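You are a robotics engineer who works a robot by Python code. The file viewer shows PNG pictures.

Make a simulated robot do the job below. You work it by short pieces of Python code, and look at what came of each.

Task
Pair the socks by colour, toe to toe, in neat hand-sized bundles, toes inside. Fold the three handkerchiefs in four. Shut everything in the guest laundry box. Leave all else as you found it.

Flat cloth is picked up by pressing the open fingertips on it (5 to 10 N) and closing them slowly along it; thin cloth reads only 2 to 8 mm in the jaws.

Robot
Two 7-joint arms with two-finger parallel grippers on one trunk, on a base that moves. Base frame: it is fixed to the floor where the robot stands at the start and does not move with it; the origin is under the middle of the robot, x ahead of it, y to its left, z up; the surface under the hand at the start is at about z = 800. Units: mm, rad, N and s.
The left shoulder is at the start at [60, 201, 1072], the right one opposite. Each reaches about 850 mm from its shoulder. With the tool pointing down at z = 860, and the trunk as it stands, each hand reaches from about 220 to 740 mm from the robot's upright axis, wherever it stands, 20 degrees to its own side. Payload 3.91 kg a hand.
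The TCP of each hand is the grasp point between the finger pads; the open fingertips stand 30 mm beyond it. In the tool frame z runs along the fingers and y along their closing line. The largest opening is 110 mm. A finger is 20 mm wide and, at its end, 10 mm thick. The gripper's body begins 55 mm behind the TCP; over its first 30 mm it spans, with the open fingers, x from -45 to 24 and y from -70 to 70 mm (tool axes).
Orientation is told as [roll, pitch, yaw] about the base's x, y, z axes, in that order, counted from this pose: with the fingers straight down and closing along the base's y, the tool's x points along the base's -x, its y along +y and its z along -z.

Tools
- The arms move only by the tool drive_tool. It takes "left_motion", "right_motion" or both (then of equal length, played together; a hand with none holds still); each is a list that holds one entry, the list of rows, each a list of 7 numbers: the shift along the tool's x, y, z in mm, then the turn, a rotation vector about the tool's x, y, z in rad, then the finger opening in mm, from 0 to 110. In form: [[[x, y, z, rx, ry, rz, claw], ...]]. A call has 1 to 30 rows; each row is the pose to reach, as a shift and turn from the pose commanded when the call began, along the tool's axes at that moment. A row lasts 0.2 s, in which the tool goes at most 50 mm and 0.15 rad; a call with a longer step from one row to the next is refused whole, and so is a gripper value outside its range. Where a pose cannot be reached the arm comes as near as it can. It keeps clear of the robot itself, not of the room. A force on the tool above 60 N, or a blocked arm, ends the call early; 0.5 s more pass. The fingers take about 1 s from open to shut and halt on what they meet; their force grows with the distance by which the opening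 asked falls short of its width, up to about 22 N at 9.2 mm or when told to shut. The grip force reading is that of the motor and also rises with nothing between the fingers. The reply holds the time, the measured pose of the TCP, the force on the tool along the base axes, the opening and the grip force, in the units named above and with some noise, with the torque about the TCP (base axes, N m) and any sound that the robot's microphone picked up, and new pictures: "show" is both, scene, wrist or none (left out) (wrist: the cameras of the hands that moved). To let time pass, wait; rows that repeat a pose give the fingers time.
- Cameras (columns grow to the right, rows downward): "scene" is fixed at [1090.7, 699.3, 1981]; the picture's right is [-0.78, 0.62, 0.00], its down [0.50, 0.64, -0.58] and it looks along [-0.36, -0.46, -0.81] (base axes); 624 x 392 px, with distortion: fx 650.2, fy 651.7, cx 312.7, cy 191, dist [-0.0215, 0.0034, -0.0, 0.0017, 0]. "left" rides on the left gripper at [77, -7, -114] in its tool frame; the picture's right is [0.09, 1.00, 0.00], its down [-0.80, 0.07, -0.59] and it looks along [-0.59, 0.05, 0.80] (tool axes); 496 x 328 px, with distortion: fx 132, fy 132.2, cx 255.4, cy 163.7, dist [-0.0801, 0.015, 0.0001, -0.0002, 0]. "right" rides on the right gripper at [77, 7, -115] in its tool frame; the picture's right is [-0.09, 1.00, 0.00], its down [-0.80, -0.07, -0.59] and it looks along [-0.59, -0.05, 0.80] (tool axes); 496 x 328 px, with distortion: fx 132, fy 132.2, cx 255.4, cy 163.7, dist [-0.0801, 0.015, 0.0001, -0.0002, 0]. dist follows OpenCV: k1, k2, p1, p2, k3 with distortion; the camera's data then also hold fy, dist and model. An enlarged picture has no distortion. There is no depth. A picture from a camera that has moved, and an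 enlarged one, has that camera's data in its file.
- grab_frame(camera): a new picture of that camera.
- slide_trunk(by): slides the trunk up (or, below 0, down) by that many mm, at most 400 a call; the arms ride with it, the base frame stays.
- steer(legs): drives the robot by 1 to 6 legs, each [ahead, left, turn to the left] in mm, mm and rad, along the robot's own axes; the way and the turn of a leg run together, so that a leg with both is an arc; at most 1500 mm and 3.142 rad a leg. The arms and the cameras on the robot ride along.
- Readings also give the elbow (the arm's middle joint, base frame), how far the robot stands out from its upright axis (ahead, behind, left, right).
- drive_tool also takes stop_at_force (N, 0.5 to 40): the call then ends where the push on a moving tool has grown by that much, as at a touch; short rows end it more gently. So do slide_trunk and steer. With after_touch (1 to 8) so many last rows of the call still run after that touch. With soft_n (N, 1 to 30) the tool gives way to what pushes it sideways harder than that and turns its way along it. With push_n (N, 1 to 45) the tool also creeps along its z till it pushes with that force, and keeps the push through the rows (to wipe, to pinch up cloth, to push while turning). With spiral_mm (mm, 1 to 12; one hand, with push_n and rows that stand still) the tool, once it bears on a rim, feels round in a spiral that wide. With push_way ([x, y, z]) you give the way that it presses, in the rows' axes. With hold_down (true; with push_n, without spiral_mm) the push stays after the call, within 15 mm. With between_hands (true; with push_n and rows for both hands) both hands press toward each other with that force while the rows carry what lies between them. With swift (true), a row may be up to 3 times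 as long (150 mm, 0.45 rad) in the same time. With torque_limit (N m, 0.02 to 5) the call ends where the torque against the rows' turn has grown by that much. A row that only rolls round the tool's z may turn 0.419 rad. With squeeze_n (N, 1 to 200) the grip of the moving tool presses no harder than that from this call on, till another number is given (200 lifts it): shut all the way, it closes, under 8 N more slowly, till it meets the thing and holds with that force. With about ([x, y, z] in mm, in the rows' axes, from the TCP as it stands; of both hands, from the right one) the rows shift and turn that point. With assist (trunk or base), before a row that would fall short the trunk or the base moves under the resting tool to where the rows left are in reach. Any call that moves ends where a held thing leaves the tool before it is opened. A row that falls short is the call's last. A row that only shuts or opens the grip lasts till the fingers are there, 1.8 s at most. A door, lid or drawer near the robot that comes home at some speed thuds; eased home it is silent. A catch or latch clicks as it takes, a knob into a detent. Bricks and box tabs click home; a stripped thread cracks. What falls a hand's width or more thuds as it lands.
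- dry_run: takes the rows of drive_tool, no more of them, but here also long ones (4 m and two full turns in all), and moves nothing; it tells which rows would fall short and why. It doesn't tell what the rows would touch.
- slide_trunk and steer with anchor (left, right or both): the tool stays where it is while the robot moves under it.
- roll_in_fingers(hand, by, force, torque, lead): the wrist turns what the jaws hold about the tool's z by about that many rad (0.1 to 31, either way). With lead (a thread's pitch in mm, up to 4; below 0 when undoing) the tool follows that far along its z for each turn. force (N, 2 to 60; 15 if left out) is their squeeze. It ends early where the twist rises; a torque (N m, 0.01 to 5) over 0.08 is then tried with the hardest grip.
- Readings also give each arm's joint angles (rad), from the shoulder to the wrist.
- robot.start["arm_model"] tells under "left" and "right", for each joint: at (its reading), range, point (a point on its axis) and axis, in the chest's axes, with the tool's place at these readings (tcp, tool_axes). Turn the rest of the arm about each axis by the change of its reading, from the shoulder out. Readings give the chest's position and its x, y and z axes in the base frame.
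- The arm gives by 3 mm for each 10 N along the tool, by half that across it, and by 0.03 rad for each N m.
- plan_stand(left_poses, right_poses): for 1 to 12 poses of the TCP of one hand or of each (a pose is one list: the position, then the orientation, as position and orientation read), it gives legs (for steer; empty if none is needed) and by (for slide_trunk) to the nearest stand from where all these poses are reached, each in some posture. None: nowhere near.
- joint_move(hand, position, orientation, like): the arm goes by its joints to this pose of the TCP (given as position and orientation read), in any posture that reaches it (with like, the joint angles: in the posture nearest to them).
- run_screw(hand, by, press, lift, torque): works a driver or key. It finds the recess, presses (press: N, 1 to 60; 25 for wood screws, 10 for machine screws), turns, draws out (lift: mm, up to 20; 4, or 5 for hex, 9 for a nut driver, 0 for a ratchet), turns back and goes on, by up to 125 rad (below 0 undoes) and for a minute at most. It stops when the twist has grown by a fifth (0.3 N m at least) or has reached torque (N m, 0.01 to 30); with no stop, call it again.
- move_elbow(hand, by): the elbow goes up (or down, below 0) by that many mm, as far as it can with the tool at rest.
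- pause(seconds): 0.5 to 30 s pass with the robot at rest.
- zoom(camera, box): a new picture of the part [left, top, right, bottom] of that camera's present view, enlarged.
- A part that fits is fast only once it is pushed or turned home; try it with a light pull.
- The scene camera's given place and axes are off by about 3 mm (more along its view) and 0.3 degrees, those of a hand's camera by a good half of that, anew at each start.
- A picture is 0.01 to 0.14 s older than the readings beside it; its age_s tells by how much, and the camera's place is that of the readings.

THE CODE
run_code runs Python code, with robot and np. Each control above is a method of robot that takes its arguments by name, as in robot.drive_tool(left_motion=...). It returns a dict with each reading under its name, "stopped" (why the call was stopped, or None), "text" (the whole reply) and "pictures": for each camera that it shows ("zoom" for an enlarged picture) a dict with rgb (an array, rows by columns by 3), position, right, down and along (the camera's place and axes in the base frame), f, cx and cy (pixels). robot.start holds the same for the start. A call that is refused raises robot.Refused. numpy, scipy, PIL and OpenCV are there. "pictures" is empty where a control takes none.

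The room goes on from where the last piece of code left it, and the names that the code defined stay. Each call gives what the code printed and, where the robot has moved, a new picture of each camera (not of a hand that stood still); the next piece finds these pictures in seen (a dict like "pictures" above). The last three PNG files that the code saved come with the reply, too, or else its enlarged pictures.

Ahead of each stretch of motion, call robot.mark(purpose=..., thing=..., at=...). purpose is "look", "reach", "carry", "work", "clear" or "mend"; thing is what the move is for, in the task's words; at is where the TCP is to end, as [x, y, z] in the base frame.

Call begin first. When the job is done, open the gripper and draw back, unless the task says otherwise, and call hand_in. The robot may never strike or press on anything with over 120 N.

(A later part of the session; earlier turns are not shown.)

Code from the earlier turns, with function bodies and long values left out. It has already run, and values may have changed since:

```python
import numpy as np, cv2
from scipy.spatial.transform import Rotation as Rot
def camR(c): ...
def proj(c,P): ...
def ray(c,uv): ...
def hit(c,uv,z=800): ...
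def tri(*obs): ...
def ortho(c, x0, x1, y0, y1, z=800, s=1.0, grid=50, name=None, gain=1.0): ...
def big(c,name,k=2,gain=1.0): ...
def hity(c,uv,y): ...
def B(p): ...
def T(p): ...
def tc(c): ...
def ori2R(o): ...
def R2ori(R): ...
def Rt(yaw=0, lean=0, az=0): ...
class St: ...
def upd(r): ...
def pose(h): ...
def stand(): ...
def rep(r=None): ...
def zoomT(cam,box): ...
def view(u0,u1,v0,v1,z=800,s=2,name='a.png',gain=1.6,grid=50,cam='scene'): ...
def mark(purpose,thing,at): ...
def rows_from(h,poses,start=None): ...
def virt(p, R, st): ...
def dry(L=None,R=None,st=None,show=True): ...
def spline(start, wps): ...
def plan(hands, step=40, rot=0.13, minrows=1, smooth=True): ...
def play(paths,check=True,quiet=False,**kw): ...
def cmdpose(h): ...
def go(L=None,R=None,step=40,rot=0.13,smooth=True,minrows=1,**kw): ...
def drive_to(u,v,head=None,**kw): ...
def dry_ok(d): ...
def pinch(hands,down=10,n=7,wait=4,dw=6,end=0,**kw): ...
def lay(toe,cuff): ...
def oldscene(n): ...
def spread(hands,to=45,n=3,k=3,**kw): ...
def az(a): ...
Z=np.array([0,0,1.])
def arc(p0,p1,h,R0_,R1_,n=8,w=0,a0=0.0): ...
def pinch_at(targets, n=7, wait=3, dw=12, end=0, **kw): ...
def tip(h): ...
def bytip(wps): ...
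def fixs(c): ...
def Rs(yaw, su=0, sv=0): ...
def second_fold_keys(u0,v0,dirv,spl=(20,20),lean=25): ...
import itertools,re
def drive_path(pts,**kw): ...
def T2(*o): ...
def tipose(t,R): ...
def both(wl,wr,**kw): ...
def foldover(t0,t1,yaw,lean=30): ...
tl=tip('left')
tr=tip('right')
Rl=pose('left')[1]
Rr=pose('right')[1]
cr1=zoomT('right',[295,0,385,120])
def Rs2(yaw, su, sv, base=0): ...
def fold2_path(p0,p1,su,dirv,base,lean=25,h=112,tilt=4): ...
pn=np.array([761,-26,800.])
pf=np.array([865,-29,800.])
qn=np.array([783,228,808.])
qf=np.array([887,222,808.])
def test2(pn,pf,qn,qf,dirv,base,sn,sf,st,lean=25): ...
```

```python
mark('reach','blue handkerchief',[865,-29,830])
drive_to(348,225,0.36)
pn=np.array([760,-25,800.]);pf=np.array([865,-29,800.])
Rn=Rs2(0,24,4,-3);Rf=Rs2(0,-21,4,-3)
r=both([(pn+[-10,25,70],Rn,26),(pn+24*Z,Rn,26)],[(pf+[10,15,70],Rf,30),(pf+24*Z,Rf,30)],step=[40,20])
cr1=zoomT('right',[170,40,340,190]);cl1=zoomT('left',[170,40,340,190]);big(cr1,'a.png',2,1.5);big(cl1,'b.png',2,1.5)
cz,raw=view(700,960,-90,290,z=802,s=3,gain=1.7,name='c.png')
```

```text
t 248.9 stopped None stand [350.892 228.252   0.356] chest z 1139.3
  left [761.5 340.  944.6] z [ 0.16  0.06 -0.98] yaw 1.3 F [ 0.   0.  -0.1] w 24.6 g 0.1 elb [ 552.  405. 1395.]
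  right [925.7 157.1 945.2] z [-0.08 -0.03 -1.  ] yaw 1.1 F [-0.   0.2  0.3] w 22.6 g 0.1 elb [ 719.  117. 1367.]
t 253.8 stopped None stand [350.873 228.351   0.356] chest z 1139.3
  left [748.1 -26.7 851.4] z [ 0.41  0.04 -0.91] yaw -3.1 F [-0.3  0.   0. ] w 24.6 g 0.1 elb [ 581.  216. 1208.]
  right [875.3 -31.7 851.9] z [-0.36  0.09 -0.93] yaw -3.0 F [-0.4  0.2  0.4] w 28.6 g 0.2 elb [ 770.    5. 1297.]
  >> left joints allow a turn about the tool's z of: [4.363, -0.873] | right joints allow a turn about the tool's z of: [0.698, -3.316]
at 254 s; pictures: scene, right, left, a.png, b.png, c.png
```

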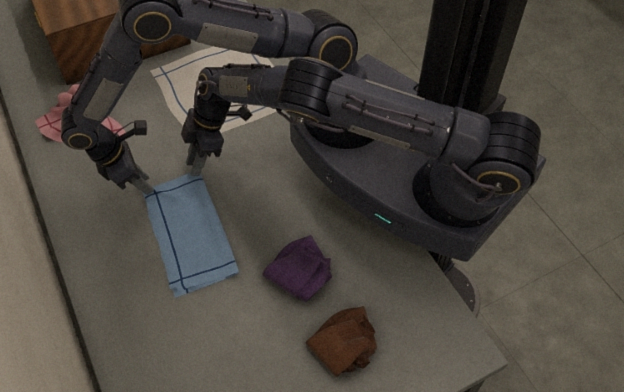

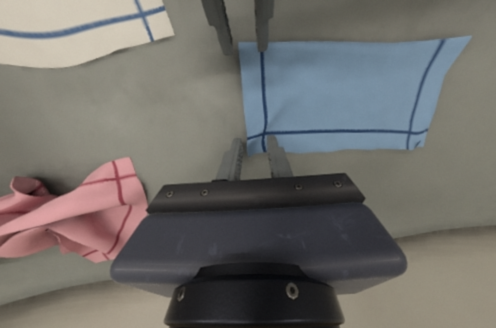

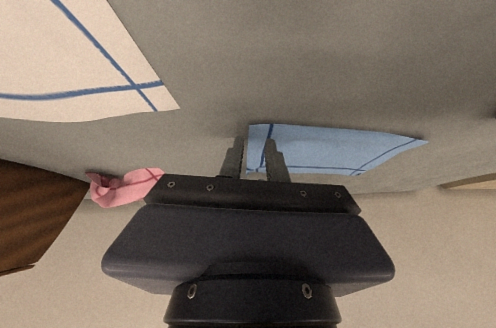

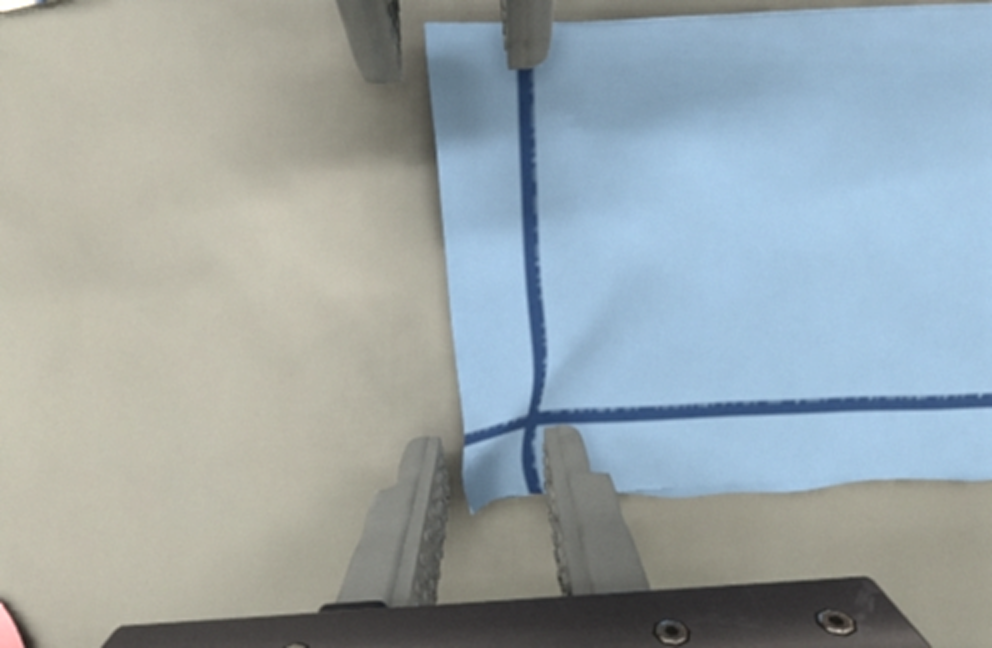

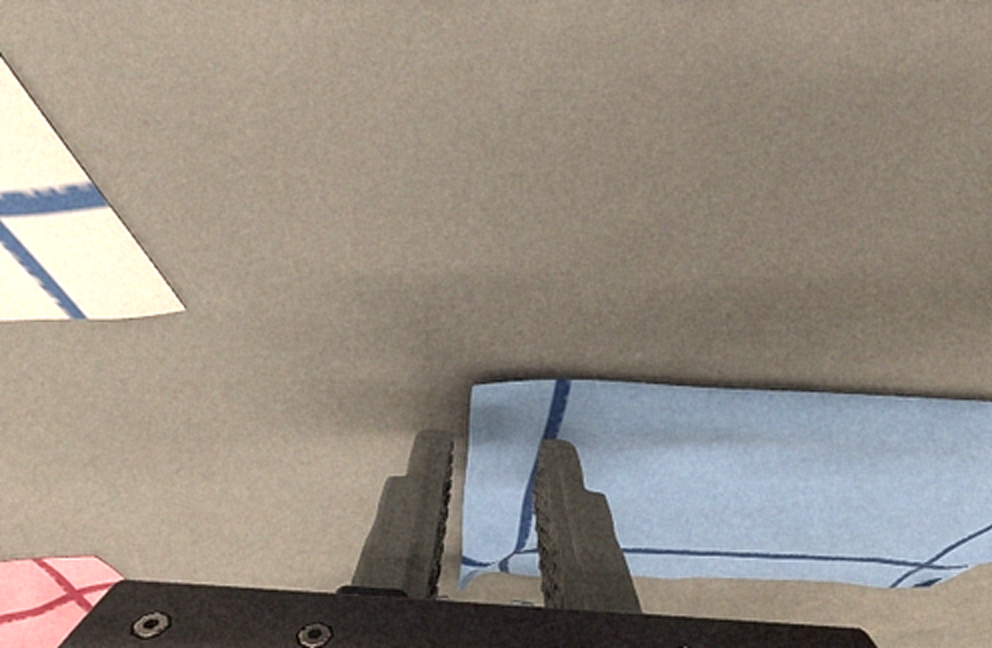

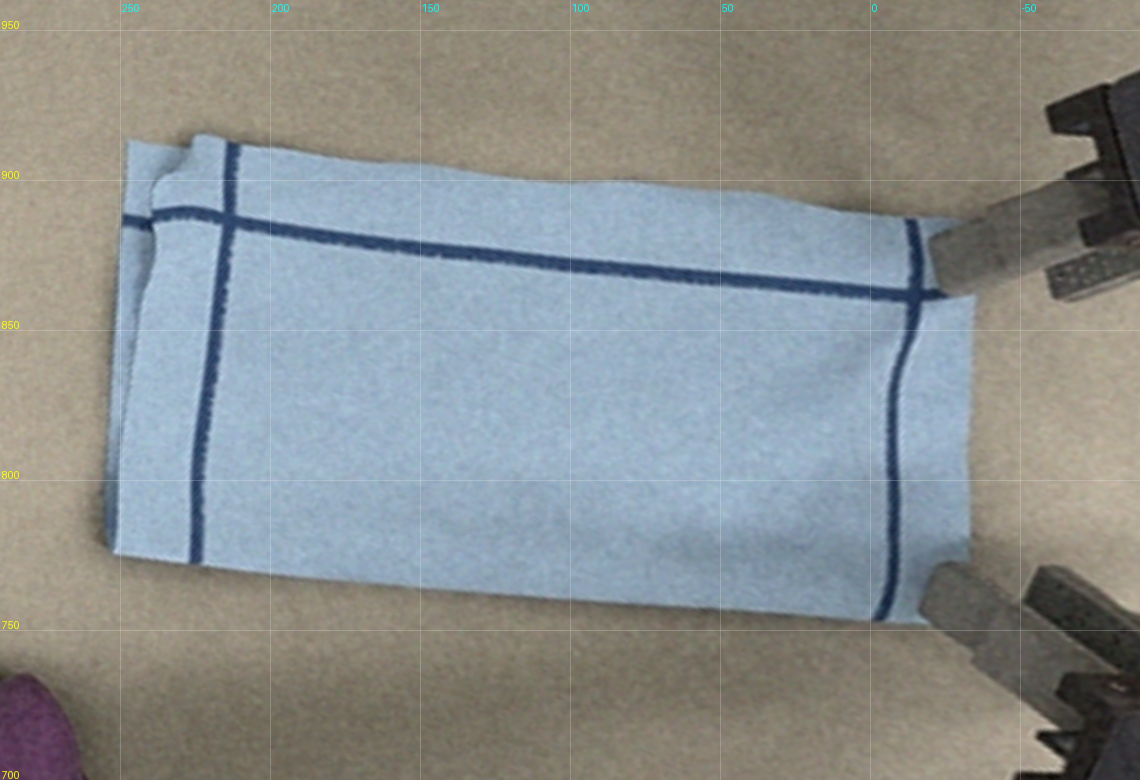

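```python
print(T2((cr1,(425,22)),(cl1,(472,385))),T2((cr1,(470,512)),(cl1,(458,585))),T2((cr1,(464,440)),(cl1,(462,562))))
for uv in [(429,70),(466,470)]: print(hit(cr1,np.array(uv)/2,804).round(1))
```

```text
(array([743.8, -32.4, 808.3]), array([0.4, 0.4])) (array([881.7, -41.2, 809.6]), array([1.1, 1.1])) (array([857.5, -39. , 808.6]), array([0.5, 0.5]))
[752.6 -32.7 804. ]
[868.  -39.5 804. ]
at 254 s; pictures: none, as the robot has not moved
```

```python
pn=np.array([762,-23,800.]);pf=np.array([863,-28,800.])
r=both([(pn+9*Z,Rn,27)],[(pf+9*Z,Rf,30)],step=10,quiet=True)
r=pinch_at({'left':tipose(pn+5*Z,Rn),'right':tipose(pf+5*Z,Rf)},dw=10,n=6)
cr1=zoomT('right',[190,20,330,190]);cl1=zoomT('left',[190,80,330,190]);big(cr1,'a.png',2,1.5);big(cl1,'b.png',2,1.5)
cz,raw=view(700,960,-90,290,z=802,s=3,gain=1.7,name='c.png')
```

```text
t 261.9 stopped None stand [350.873 228.351   0.356] chest z 1139.3
  left [751.2 -24.7 832.6] z [ 0.41  0.04 -0.91] yaw -3.0 F [0.  0.3 5.5] w 1.9 g 5.2 elb [ 582.  213. 1195.]
  right [872.2 -30.3 832.4] z [-0.35  0.08 -0.93] yaw -2.8 F [-1.5  0.1  8.2] w 3.8 g 3.1 elb [ 776.    4. 1284.]
  >> left joints allow a turn about the tool's z of: [4.538, -1.571] | right joints allow a turn about the tool's z of: [1.222, -3.316]
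at 262 s; pictures: scene, right, left, a.png, b.png, c.png
```

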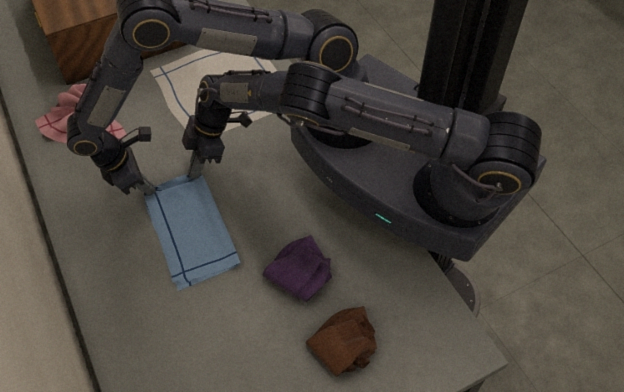

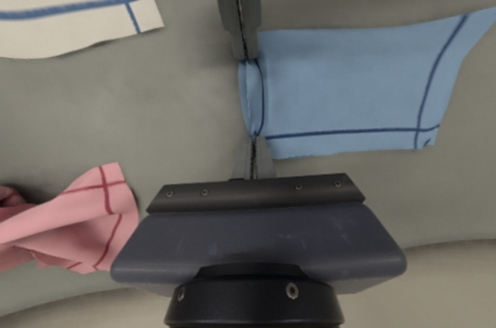

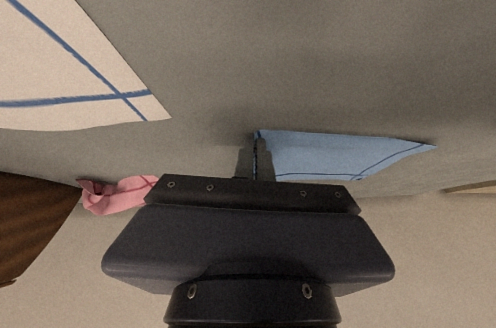

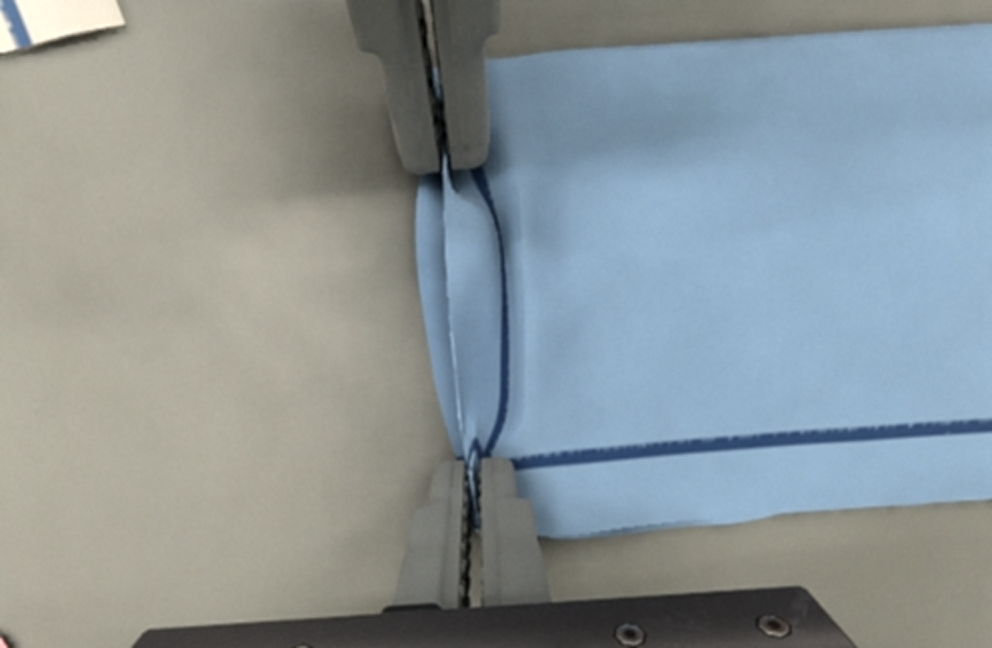

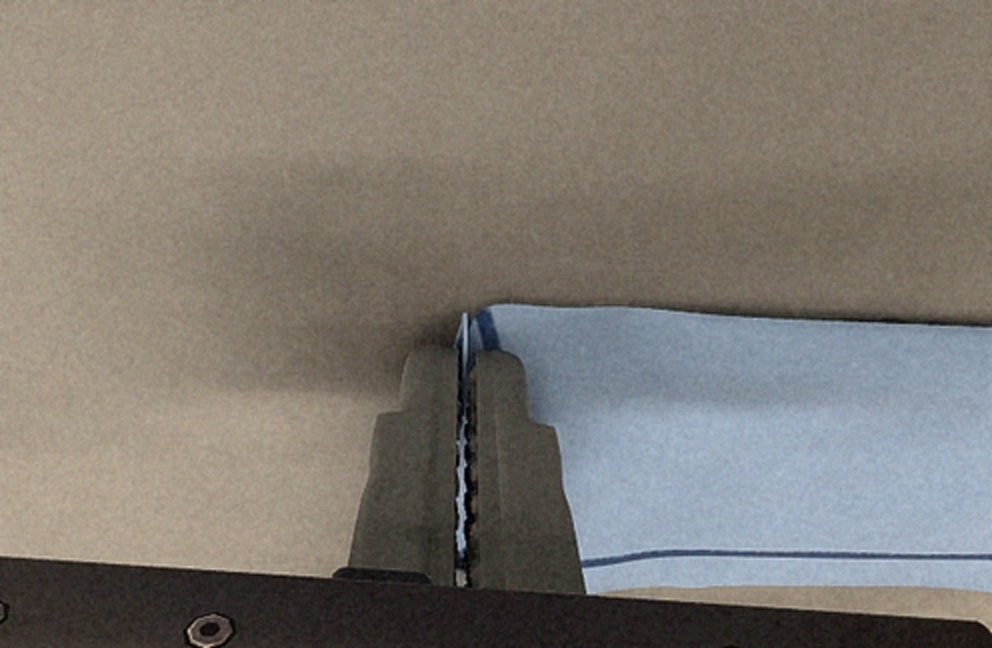

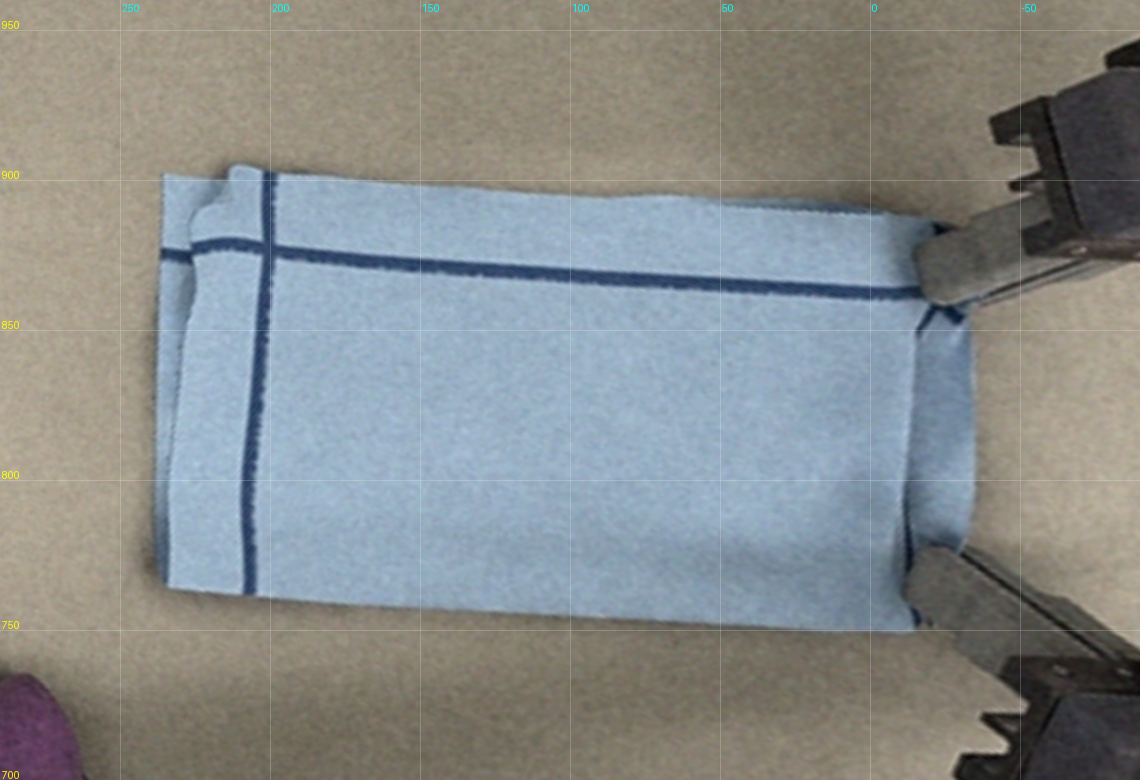

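```python
qn=np.array([775,219,810.]);qf=np.array([876,217,810.])
mark('work','blue handkerchief',(qn+qf)/2+[0,12,26])
r=both(fold2_path(tip('left'),qn,24,1,-2,h=100),fold2_path(tip('right'),qf,-21,1,-2,h=100),step=[12,20,22,22,16,9],rot=0.1)
cr1=zoomT('right',[90,0,330,190]);cl1=zoomT('left',[120,60,330,190]);big(cr1,'a.png',2,1.5);big(cl1,'b.png',2,1.5)
ortho(cr1,720,930,60,270,z=804,s=4,name='c.png',gain=1.4,grid=20);
```

```text
t 266.5 stopped None stand [350.873 228.351   0.356] chest z 1139.8
  left [761.3 231.6 834.5] z [ 0.4  -0.4  -0.82] yaw -1.6 F [ 2.5 -1.2  4.6] w 1.9 g 4.7 elb [ 646.  518. 1239.]
  right [887.5 229.5 834.8] z [-0.38 -0.38 -0.85] yaw -2.3 F [-3.6  0.1  1.9] w 1.9 g 21.8 elb [ 753.  231. 1228.]
  >> left joints allow a turn about the tool's z of: [5.934, -1.745] | right joints allow a turn about the tool's z of: [2.793, -4.014]
at 267 s; pictures: scene, right, left, a.png, b.png, c.png
```

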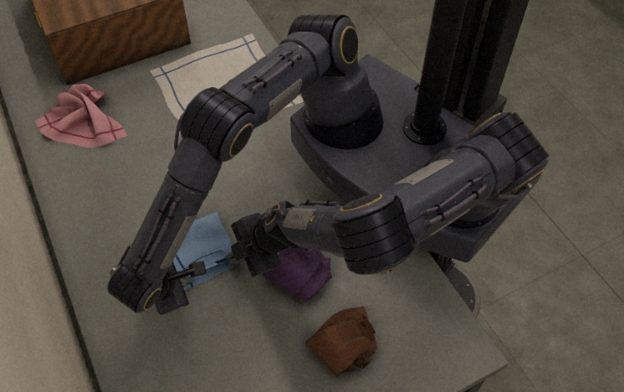

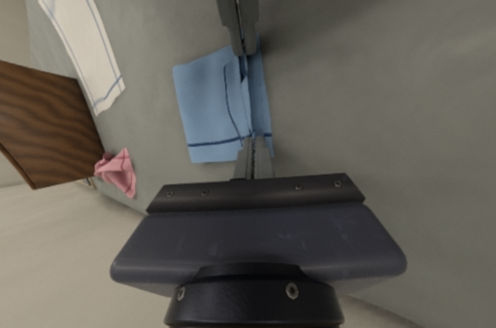

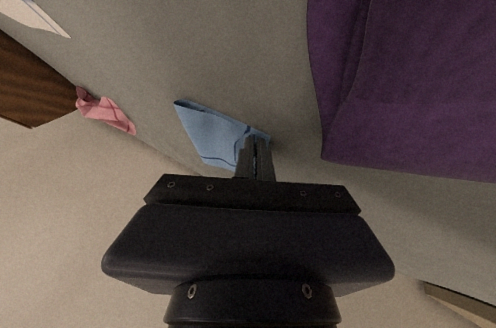

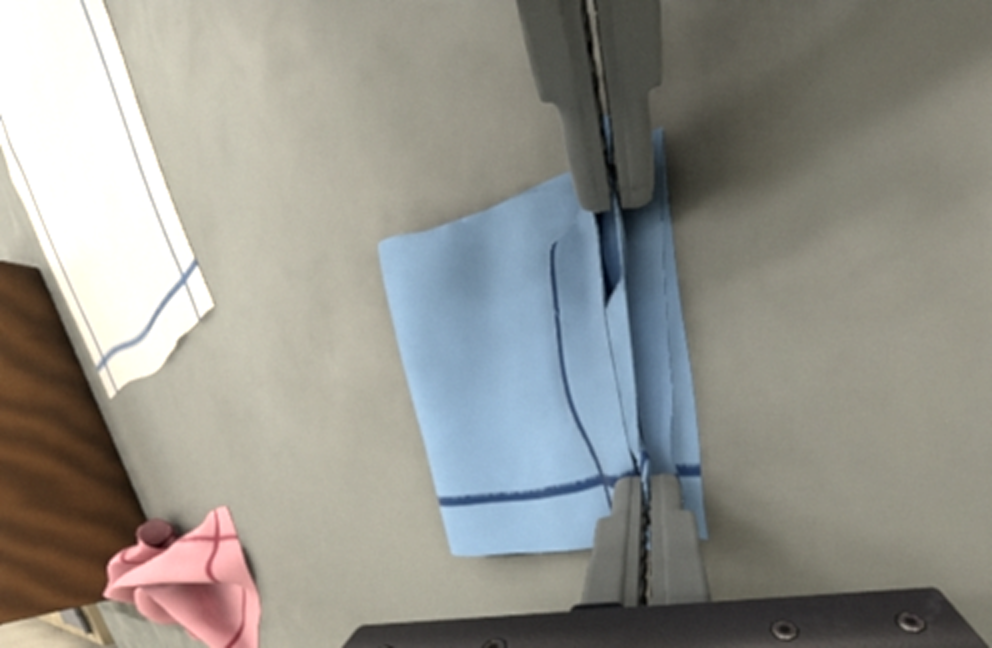

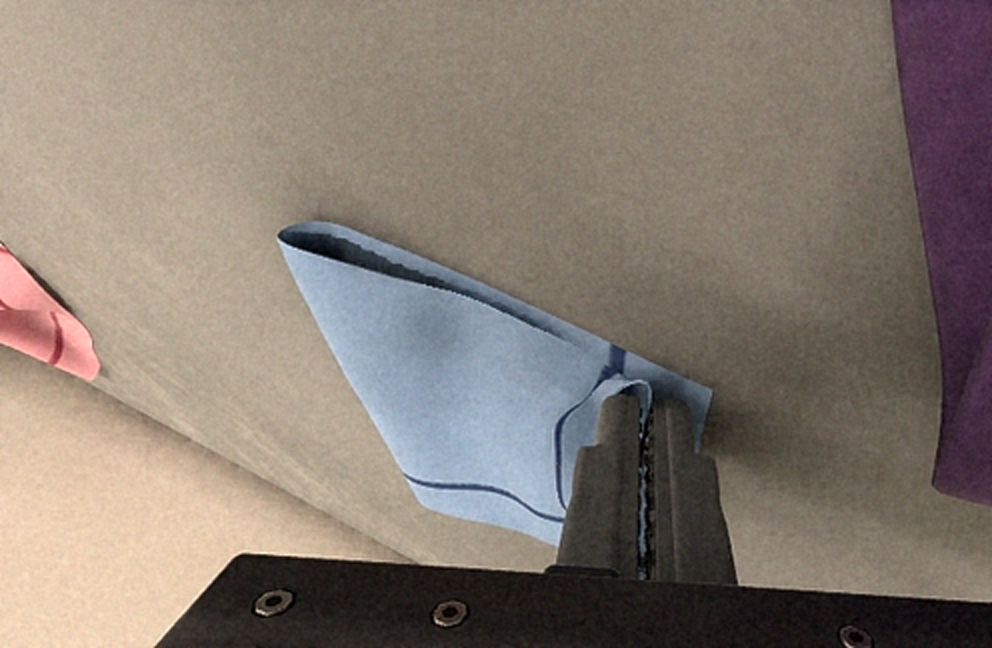

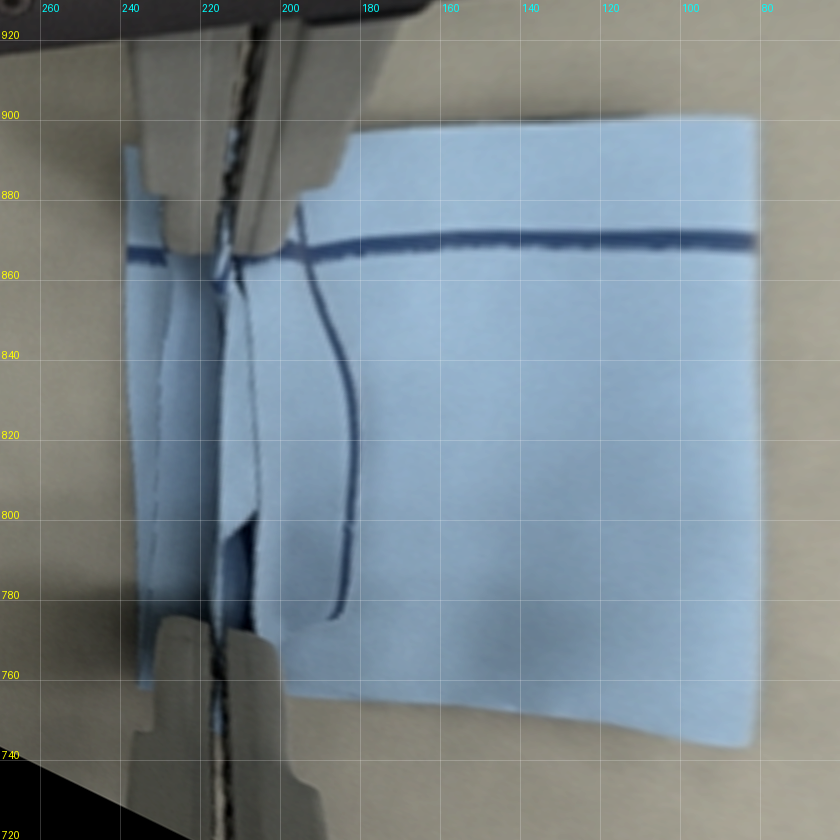

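```python
tl=tip('left');tr=tip('right');Rl=Rs2(0,24,-25,-1);Rr=Rs2(0,-21,-25,-1)
mark('work','blue handkerchief',(tl+tr)/2+[0,32,28])
r=both([(tl+[1,3,6],Rl,0),(tl+[2,21,4],Rl,0)],[(tr+[-1,3,6],Rr,0),(tr+[-1,17,3],Rr,0)],step=7)
cr1=zoomT('right',[90,0,330,190]);cl1=zoomT('left',[120,60,330,190]);big(cr1,'a.png',2,1.5);big(cl1,'b.png',2,1.5)
ortho(cr1,720,930,60,270,z=804,s=4,name='c.png',gain=1.4,grid=20);
```

```text
t 267.8 stopped None stand [350.873 228.351   0.356] chest z 1139.7
  left [762.1 252.8 836.3] z [ 0.4  -0.39 -0.83] yaw -1.0 F [ 1.  -0.6  0.7] w 1.9 g 4.5 elb [ 640.  533. 1244.]
  right [886.8 246.9 837.7] z [-0.36 -0.39 -0.85] yaw -0.9 F [-1.9  0.2  0.9] w 1.9 g 22.0 elb [ 748.  238. 1227.]
  >> left joints allow a turn about the tool's z of: [5.934, -1.745] | right joints allow a turn about the tool's z of: [2.793, -4.014]
at 268 s; pictures: scene, right, left, a.png, b.png, c.png
```

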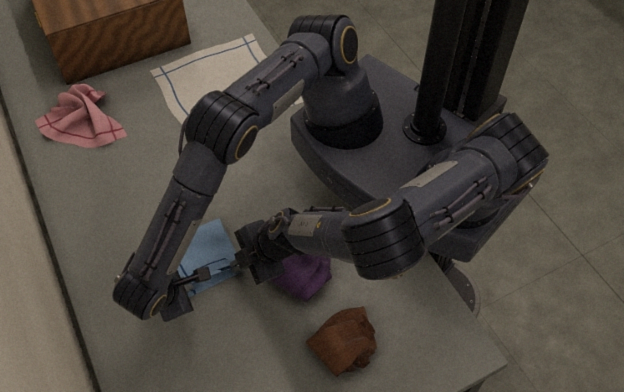

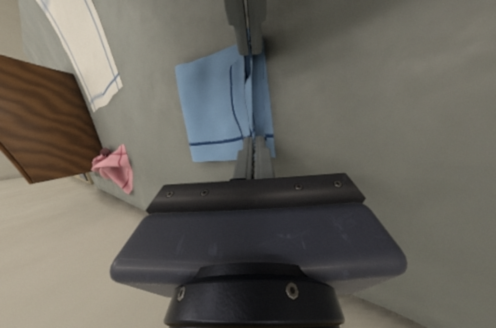

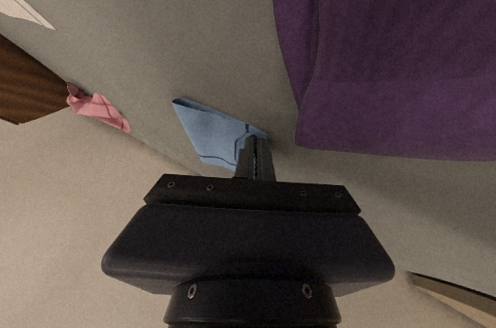

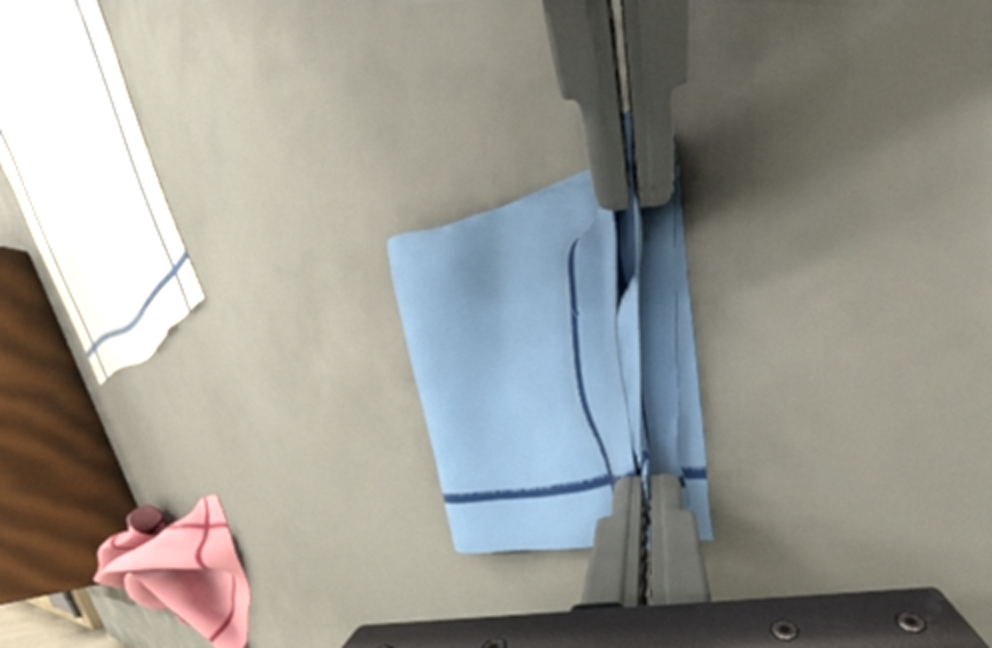

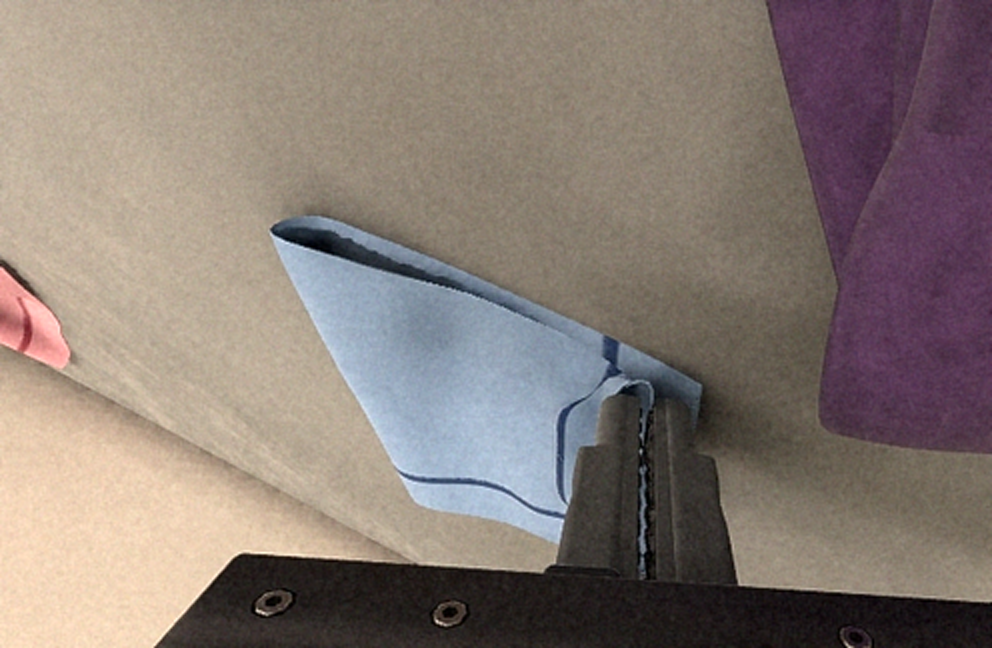

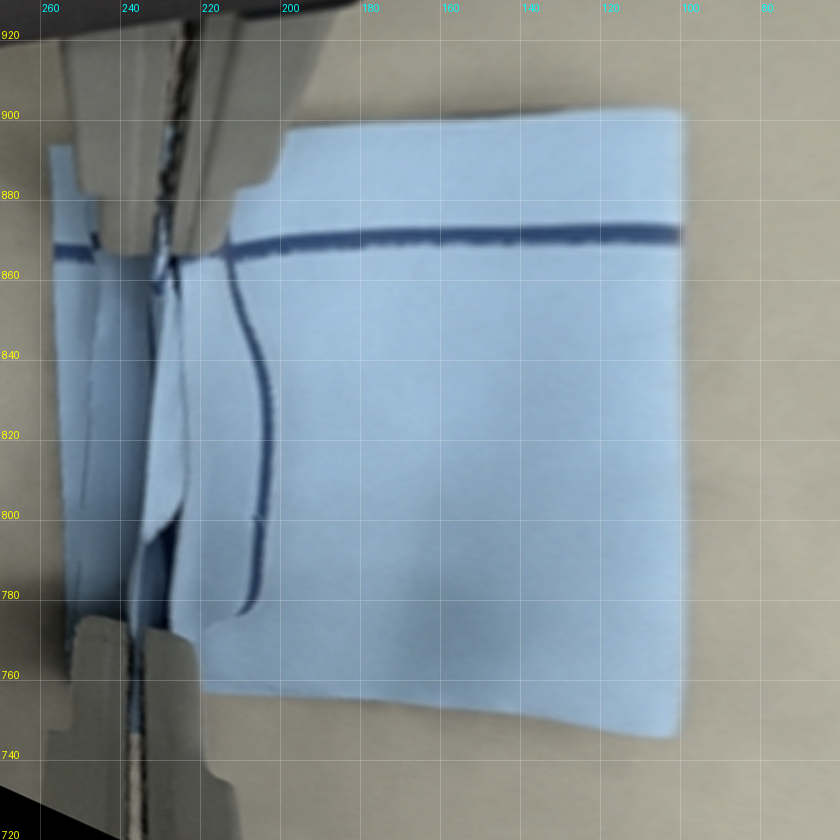

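```python
tl=tip('left');tr=tip('right')
mark('clear','blue handkerchief',[700,200,960])
r=both([(tl+[0,1,0],Rl,12),(tl+[0,4,-1],Rl,16),(tl+[0,30,1],Rs2(0,22,-20),18),(tl+[-5,36,55],Rs2(0,20,-10),22),(np.array([640,330,930.]),Rs(25,5),24)],
       [(tr+[0,1,0],Rr,12),(tr+[0,4,-1],Rr,16),(tr+[0,30,1],Rs2(0,-20,-20),18),(tr+[0,30,55],Rs2(0,-14,-10),22),(np.array([740,60,930.]),Rs(-10,0),24)],step=[1,2,10,22,40],rot=0.14)
cz,raw=view(700,960,40,320,z=804,s=3.5,gain=1.7)
cr1=zoomT('right',[250,60,450,220]);big(cr1,'b.png',2,1.5)
```

```text
t 272.2 stopped None stand [350.873 228.351   0.356] chest z 1139.3
  left [638.7 329.4 960.9] z [ 0.09  0.   -1.  ] yaw 24.8 F [-0.2 -0.1  0. ] w 23.8 g 0.0 elb [ 419.  200. 1367.]
  right [740.8  59.4 960. ] z [ 0.  0. -1.] yaw -9.7 F [ 0.3  0.1 -0.1] w 24.0 g 0.0 elb [ 610.   39. 1449.]
  >> left joints allow a turn about the tool's z of: [6.283, 0.0] | right joints allow a turn about the tool's z of: [3.84, -4.014]
at 272 s; pictures: scene, right, left, a.png, b.png
```

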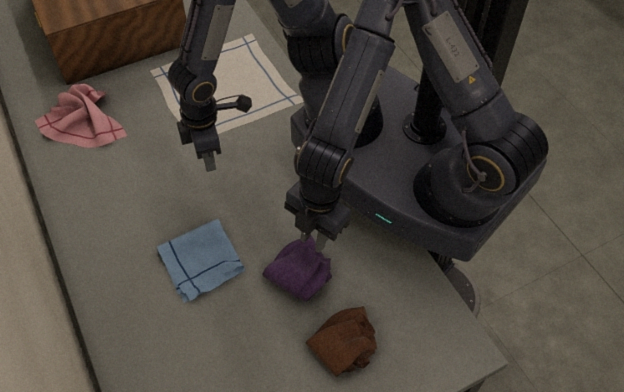

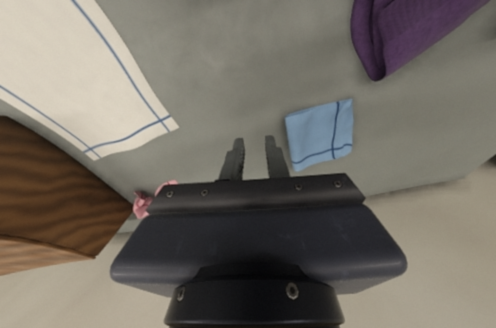

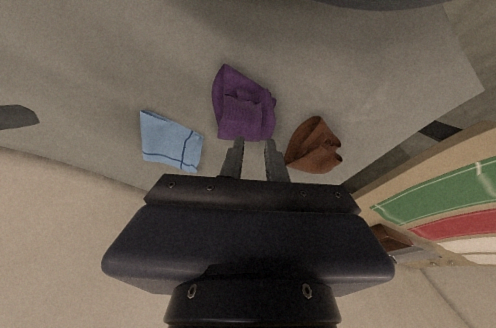

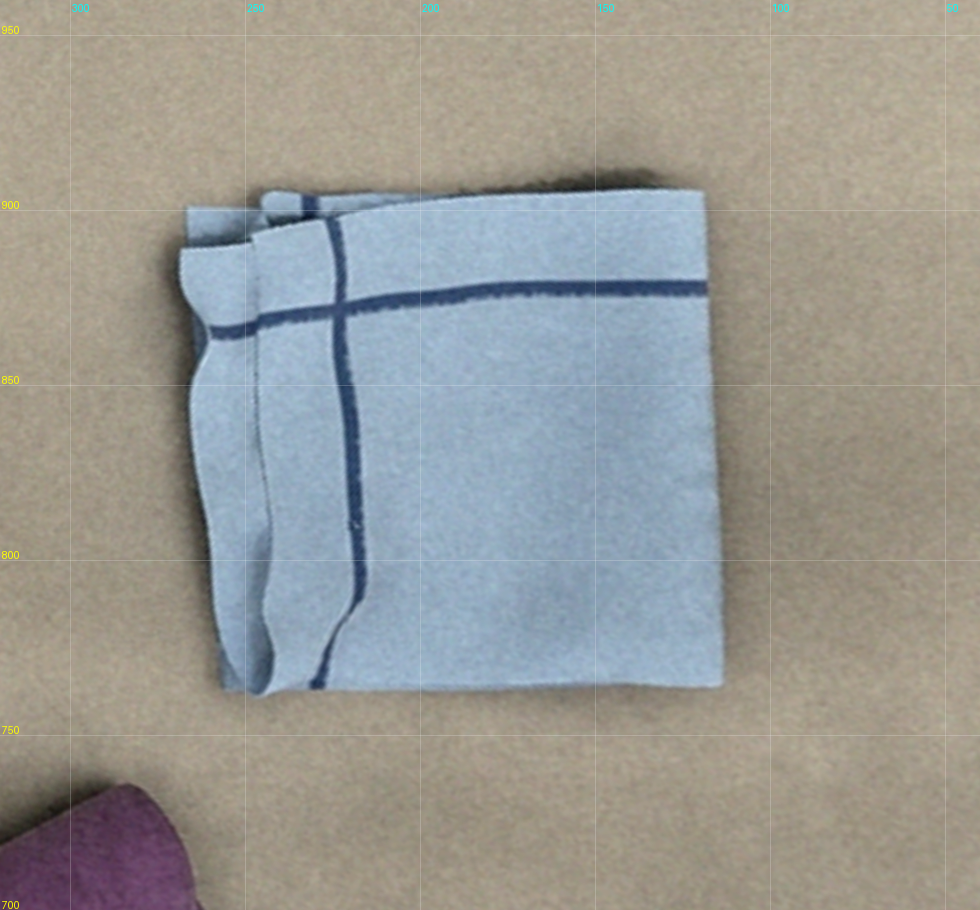

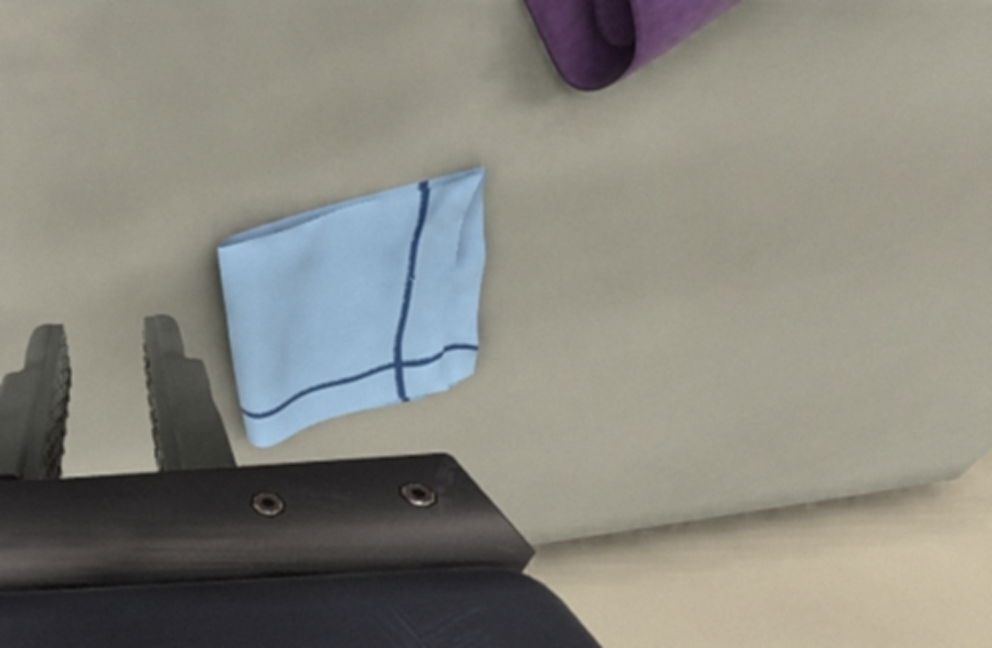

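```python
print(St.last['left_joint angles'],St.last['right_joint angles'])
wNL=np.array([431,-115.,800]);wNR=np.array([444.5,-406.,800]);wFL=np.array([725,-107.,800]);wFR=np.array([739,-398.,800])
pL=wNL+[11,-15,0];pR=wNR+[10,16,0]
qL=wFL+[-10-8,-15,9];qR=wFR+[-10-8,16,9]
def fold1_path(p0,p1,yaw,sv1=0,lean=25,h=112,tilt=2):
    out=[]
    for a,b in zip((0.04,0.22,0.5,0.78,0.95,1.0),(0.22,0.72,1.0,0.68,0.2,0)):
        p=p0+(p1-p0)*a;p[2]=p0[2]+(p1[2]-p0[2])*a+h*b
        out.append((p,Rs(yaw,tilt-(lean+tilt)*min(1,a*1.1),sv1*min(1,a*2)),0))
    return out
def short(d): return ' | '.join(re.sub(r'; (no clear|another|the last).*','',l).replace(' hand would fall short','') for l in d['text'].split('\n'))[:260]
for st in [(165,-260,0),(180,-260,0),(195,-260,0),(210,-260,0)]:
    ks=[]
    for p,q,sv in ((pL,qL,0),(pR,qR,-10)):
        R_=Rs(-88,2,0)
        ks.append(bytip([(p+[30,0,90],R_,26),(p,R_,26)]+fold1_path(p,q,-88,sv)+[(q+[30,0,3],Rs(-88,-19,sv),18)]))
    print(st,short(dry(L=ks[0],R=ks[1],st=st,show=False)))
```

```text
[-1.581, 1.185, -1.115, 2.166, -2.018, -0.798, 2.955] [-0.365, 0.386, -0.763, 2.309, -0.157, 0.428, 0.325]
(165, -260, 0) every row is in reach
(180, -260, 0) every row is in reach
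(195, -260, 0) every row is in reach
(210, -260, 0) left: row 2 (row 2: the arm would meet the robot's body; short by 34.0 mm and 0.0 rad
at 272 s; pictures: scene
```

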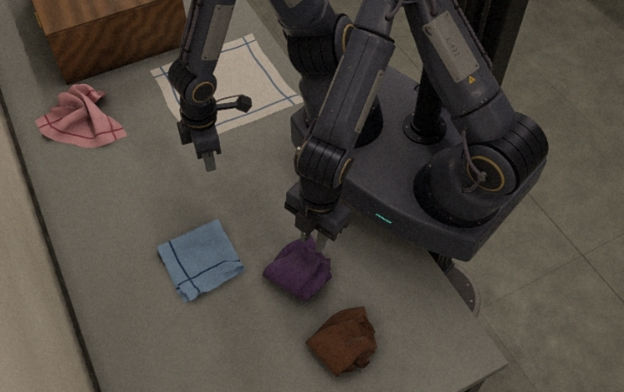

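```python
mark('reach','white handkerchief',pR+30*Z)
drive_path([(200,0,0.1),(175,-260,0)])
Rw=Rs(-88,2,0)
pp,_=tipose(pL+[25,0,95],Rw)
try:
    r=upd(robot.joint_move(hand='left',position=[float(x) for x in B(pp)],orientation=[float(x) for x in R2ori(Rw)],like=[0.0,0.1,-0.1,2.4,-0.3,0.6,-1.4]));rep(r);print(r['left_joint angles'])
except robot.Refused as e: print('refused',e)
```

```text
t 275.9 stopped None stand [ 1.73995e+02 -2.54678e+02  1.00000e-03] chest z 1139.3
  left [ 480.7 -262.1  960.4] z [ 0.08 -0.03 -1.  ] yaw 4.0 F [-0.2 -0.   0. ] w 23.8 g 0.0 elb [ 230. -306. 1366.]
  right [ 481.7 -550.5  960. ] z [ 0.  0. -1.] yaw -30.3 F [0.2 0.1 0.3] w 24.0 g 0.1 elb [ 352. -522. 1449.]
t 280.7 stopped None stand [ 1.73995e+02 -2.54678e+02  1.00000e-03] chest z 1139.2
  left [ 465.8 -130.   925.2] z [ 0.03  0.01 -1.  ] yaw -87.9 F [ 0.  -0.1  0. ] w 23.8 g 0.0 elb [ 396.  -85. 1433.]
  right [ 481.8 -549.5  960.3] z [ 0. -0. -1.] yaw -30.3 F [0.1 0.  0.1] w 24.0 g 0.0 elb [ 352. -522. 1449.]
[-0.668, 0.667, -0.419, 2.4, -0.442, 0.218, -0.784]
at 281 s; pictures: scene, right, left
```

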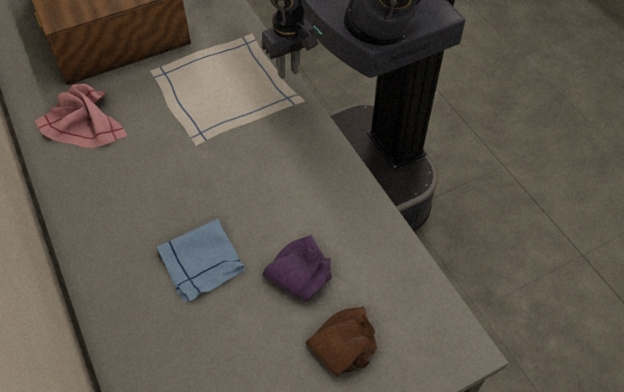

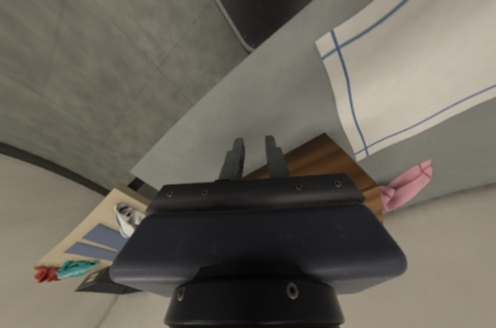

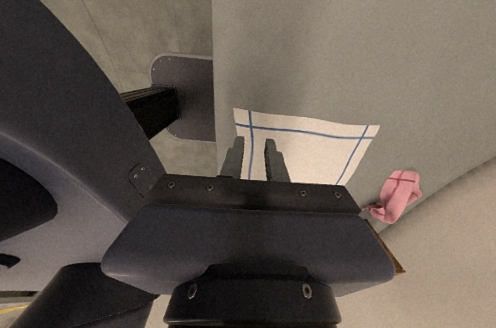

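```python
r=both([(pL+[8,0,50],Rw,26),(pL+16*Z,Rw,26)],[(pR+[8,-12,60],Rs(-84,2,0),26),(pR+16*Z,Rw,26)],step=[35,18],rot=0.14)
cr1=zoomT('right',[170,40,400,190]);cl1=zoomT('left',[170,40,400,190])
ortho(cl1,400,520,-190,-70,z=801,s=5,name='a.png',gain=1.2,grid=10);
ortho(cr1,400,520,-450,-330,z=801,s=5,name='b.png',gain=1.2,grid=10);
```

```text
t 283.9 stopped None stand [ 1.73995e+02 -2.54678e+02  1.00000e-03] chest z 1139.2
  left [ 440.9 -129.8  846.4] z [ 0.04 -0.01 -1.  ] yaw -87.9 F [-0.2 -0.1 -0.2] w 23.8 g 0.0 elb [ 462. -170. 1360.]
  right [ 454.1 -391.   845.5] z [ 0.04 -0.   -1.  ] yaw -88.0 F [0.1 0.4 0.3] w 24.0 g 0.2 elb [ 483. -404. 1360.]
  >> left joints allow a turn about the tool's z of: [2.443, -0.524] | right joints allow a turn about the tool's z of: [2.793, -0.873]
at 284 s; pictures: scene, right, left, a.png, b.png
```

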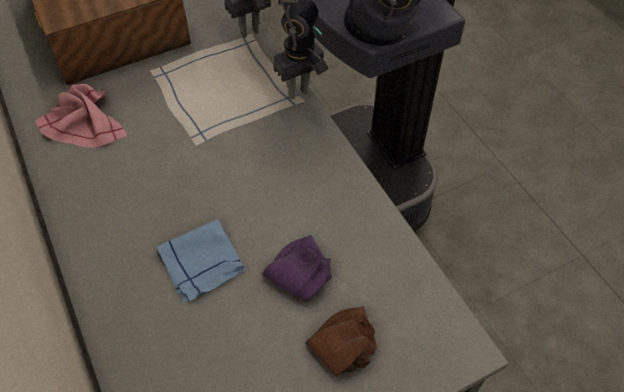

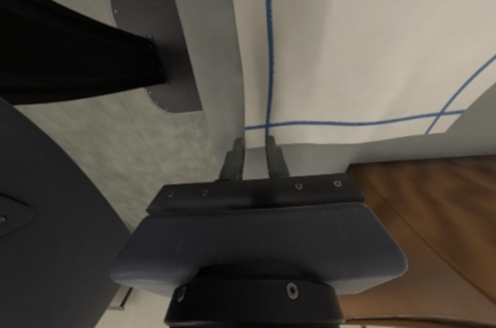

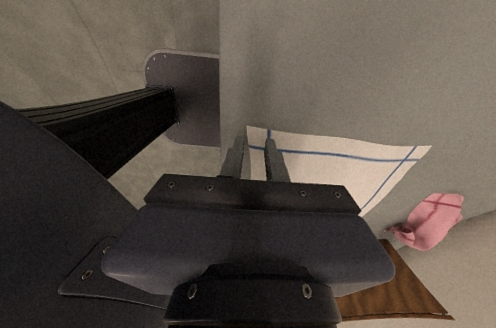

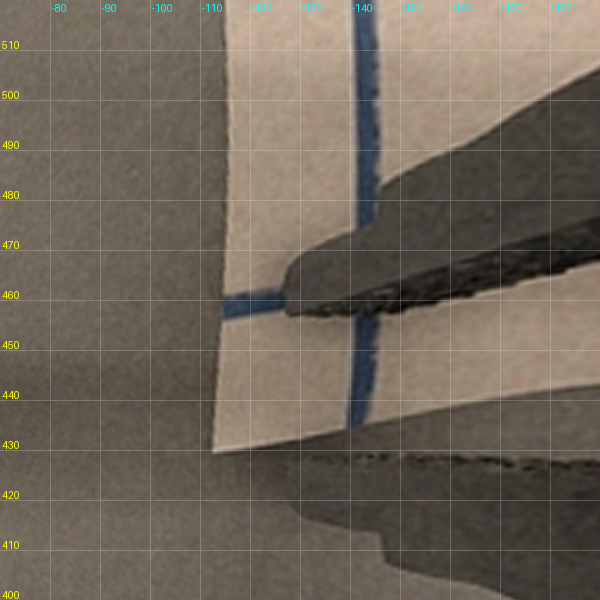

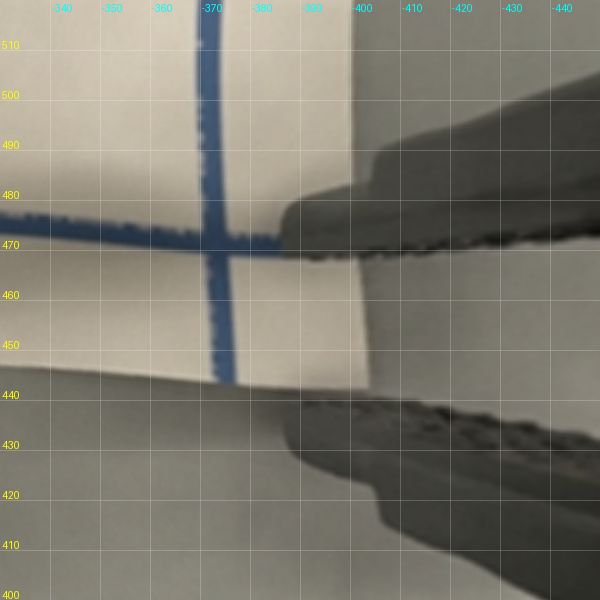

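```python
pL=np.array([441,-128,800.]);pR=np.array([451.5,-389,800.])
r=pinch_at({'left':tipose(pL+4*Z,Rw),'right':tipose(pR+4*Z,Rw)},dw=9,n=6)
cz,raw=view(380,800,-470,-50,z=801,s=2.5,gain=1.3,name='a.png')
cr1=zoomT('right',[190,60,330,190]);cl1=zoomT('left',[190,80,330,190]);big(cr1,'b.png',2,1.5);big(cl1,'c.png',2,1.5)
```

```text
t 291.1 stopped None stand [ 1.73995e+02 -2.54678e+02  1.00000e-03] chest z 1139.2
  left [ 440.1 -127.9  831. ] z [ 0.04  0.   -1.  ] yaw -88.4 F [-0.4 -0.5 14. ] w 1.8 g 4.7 elb [ 472. -183. 1341.]
  right [ 450.3 -389.1  831.3] z [ 0.04 -0.   -1.  ] yaw -88.1 F [0.2 1.  0.5] w 0.0 g 6.1 elb [ 499. -408. 1343.]
  >> left joints allow a turn about the tool's z of: [2.094, -0.524] | right joints allow a turn about the tool's z of: [3.316, -0.873]
at 294 s; pictures: scene, right, left, a.png, b.png, c.png
```

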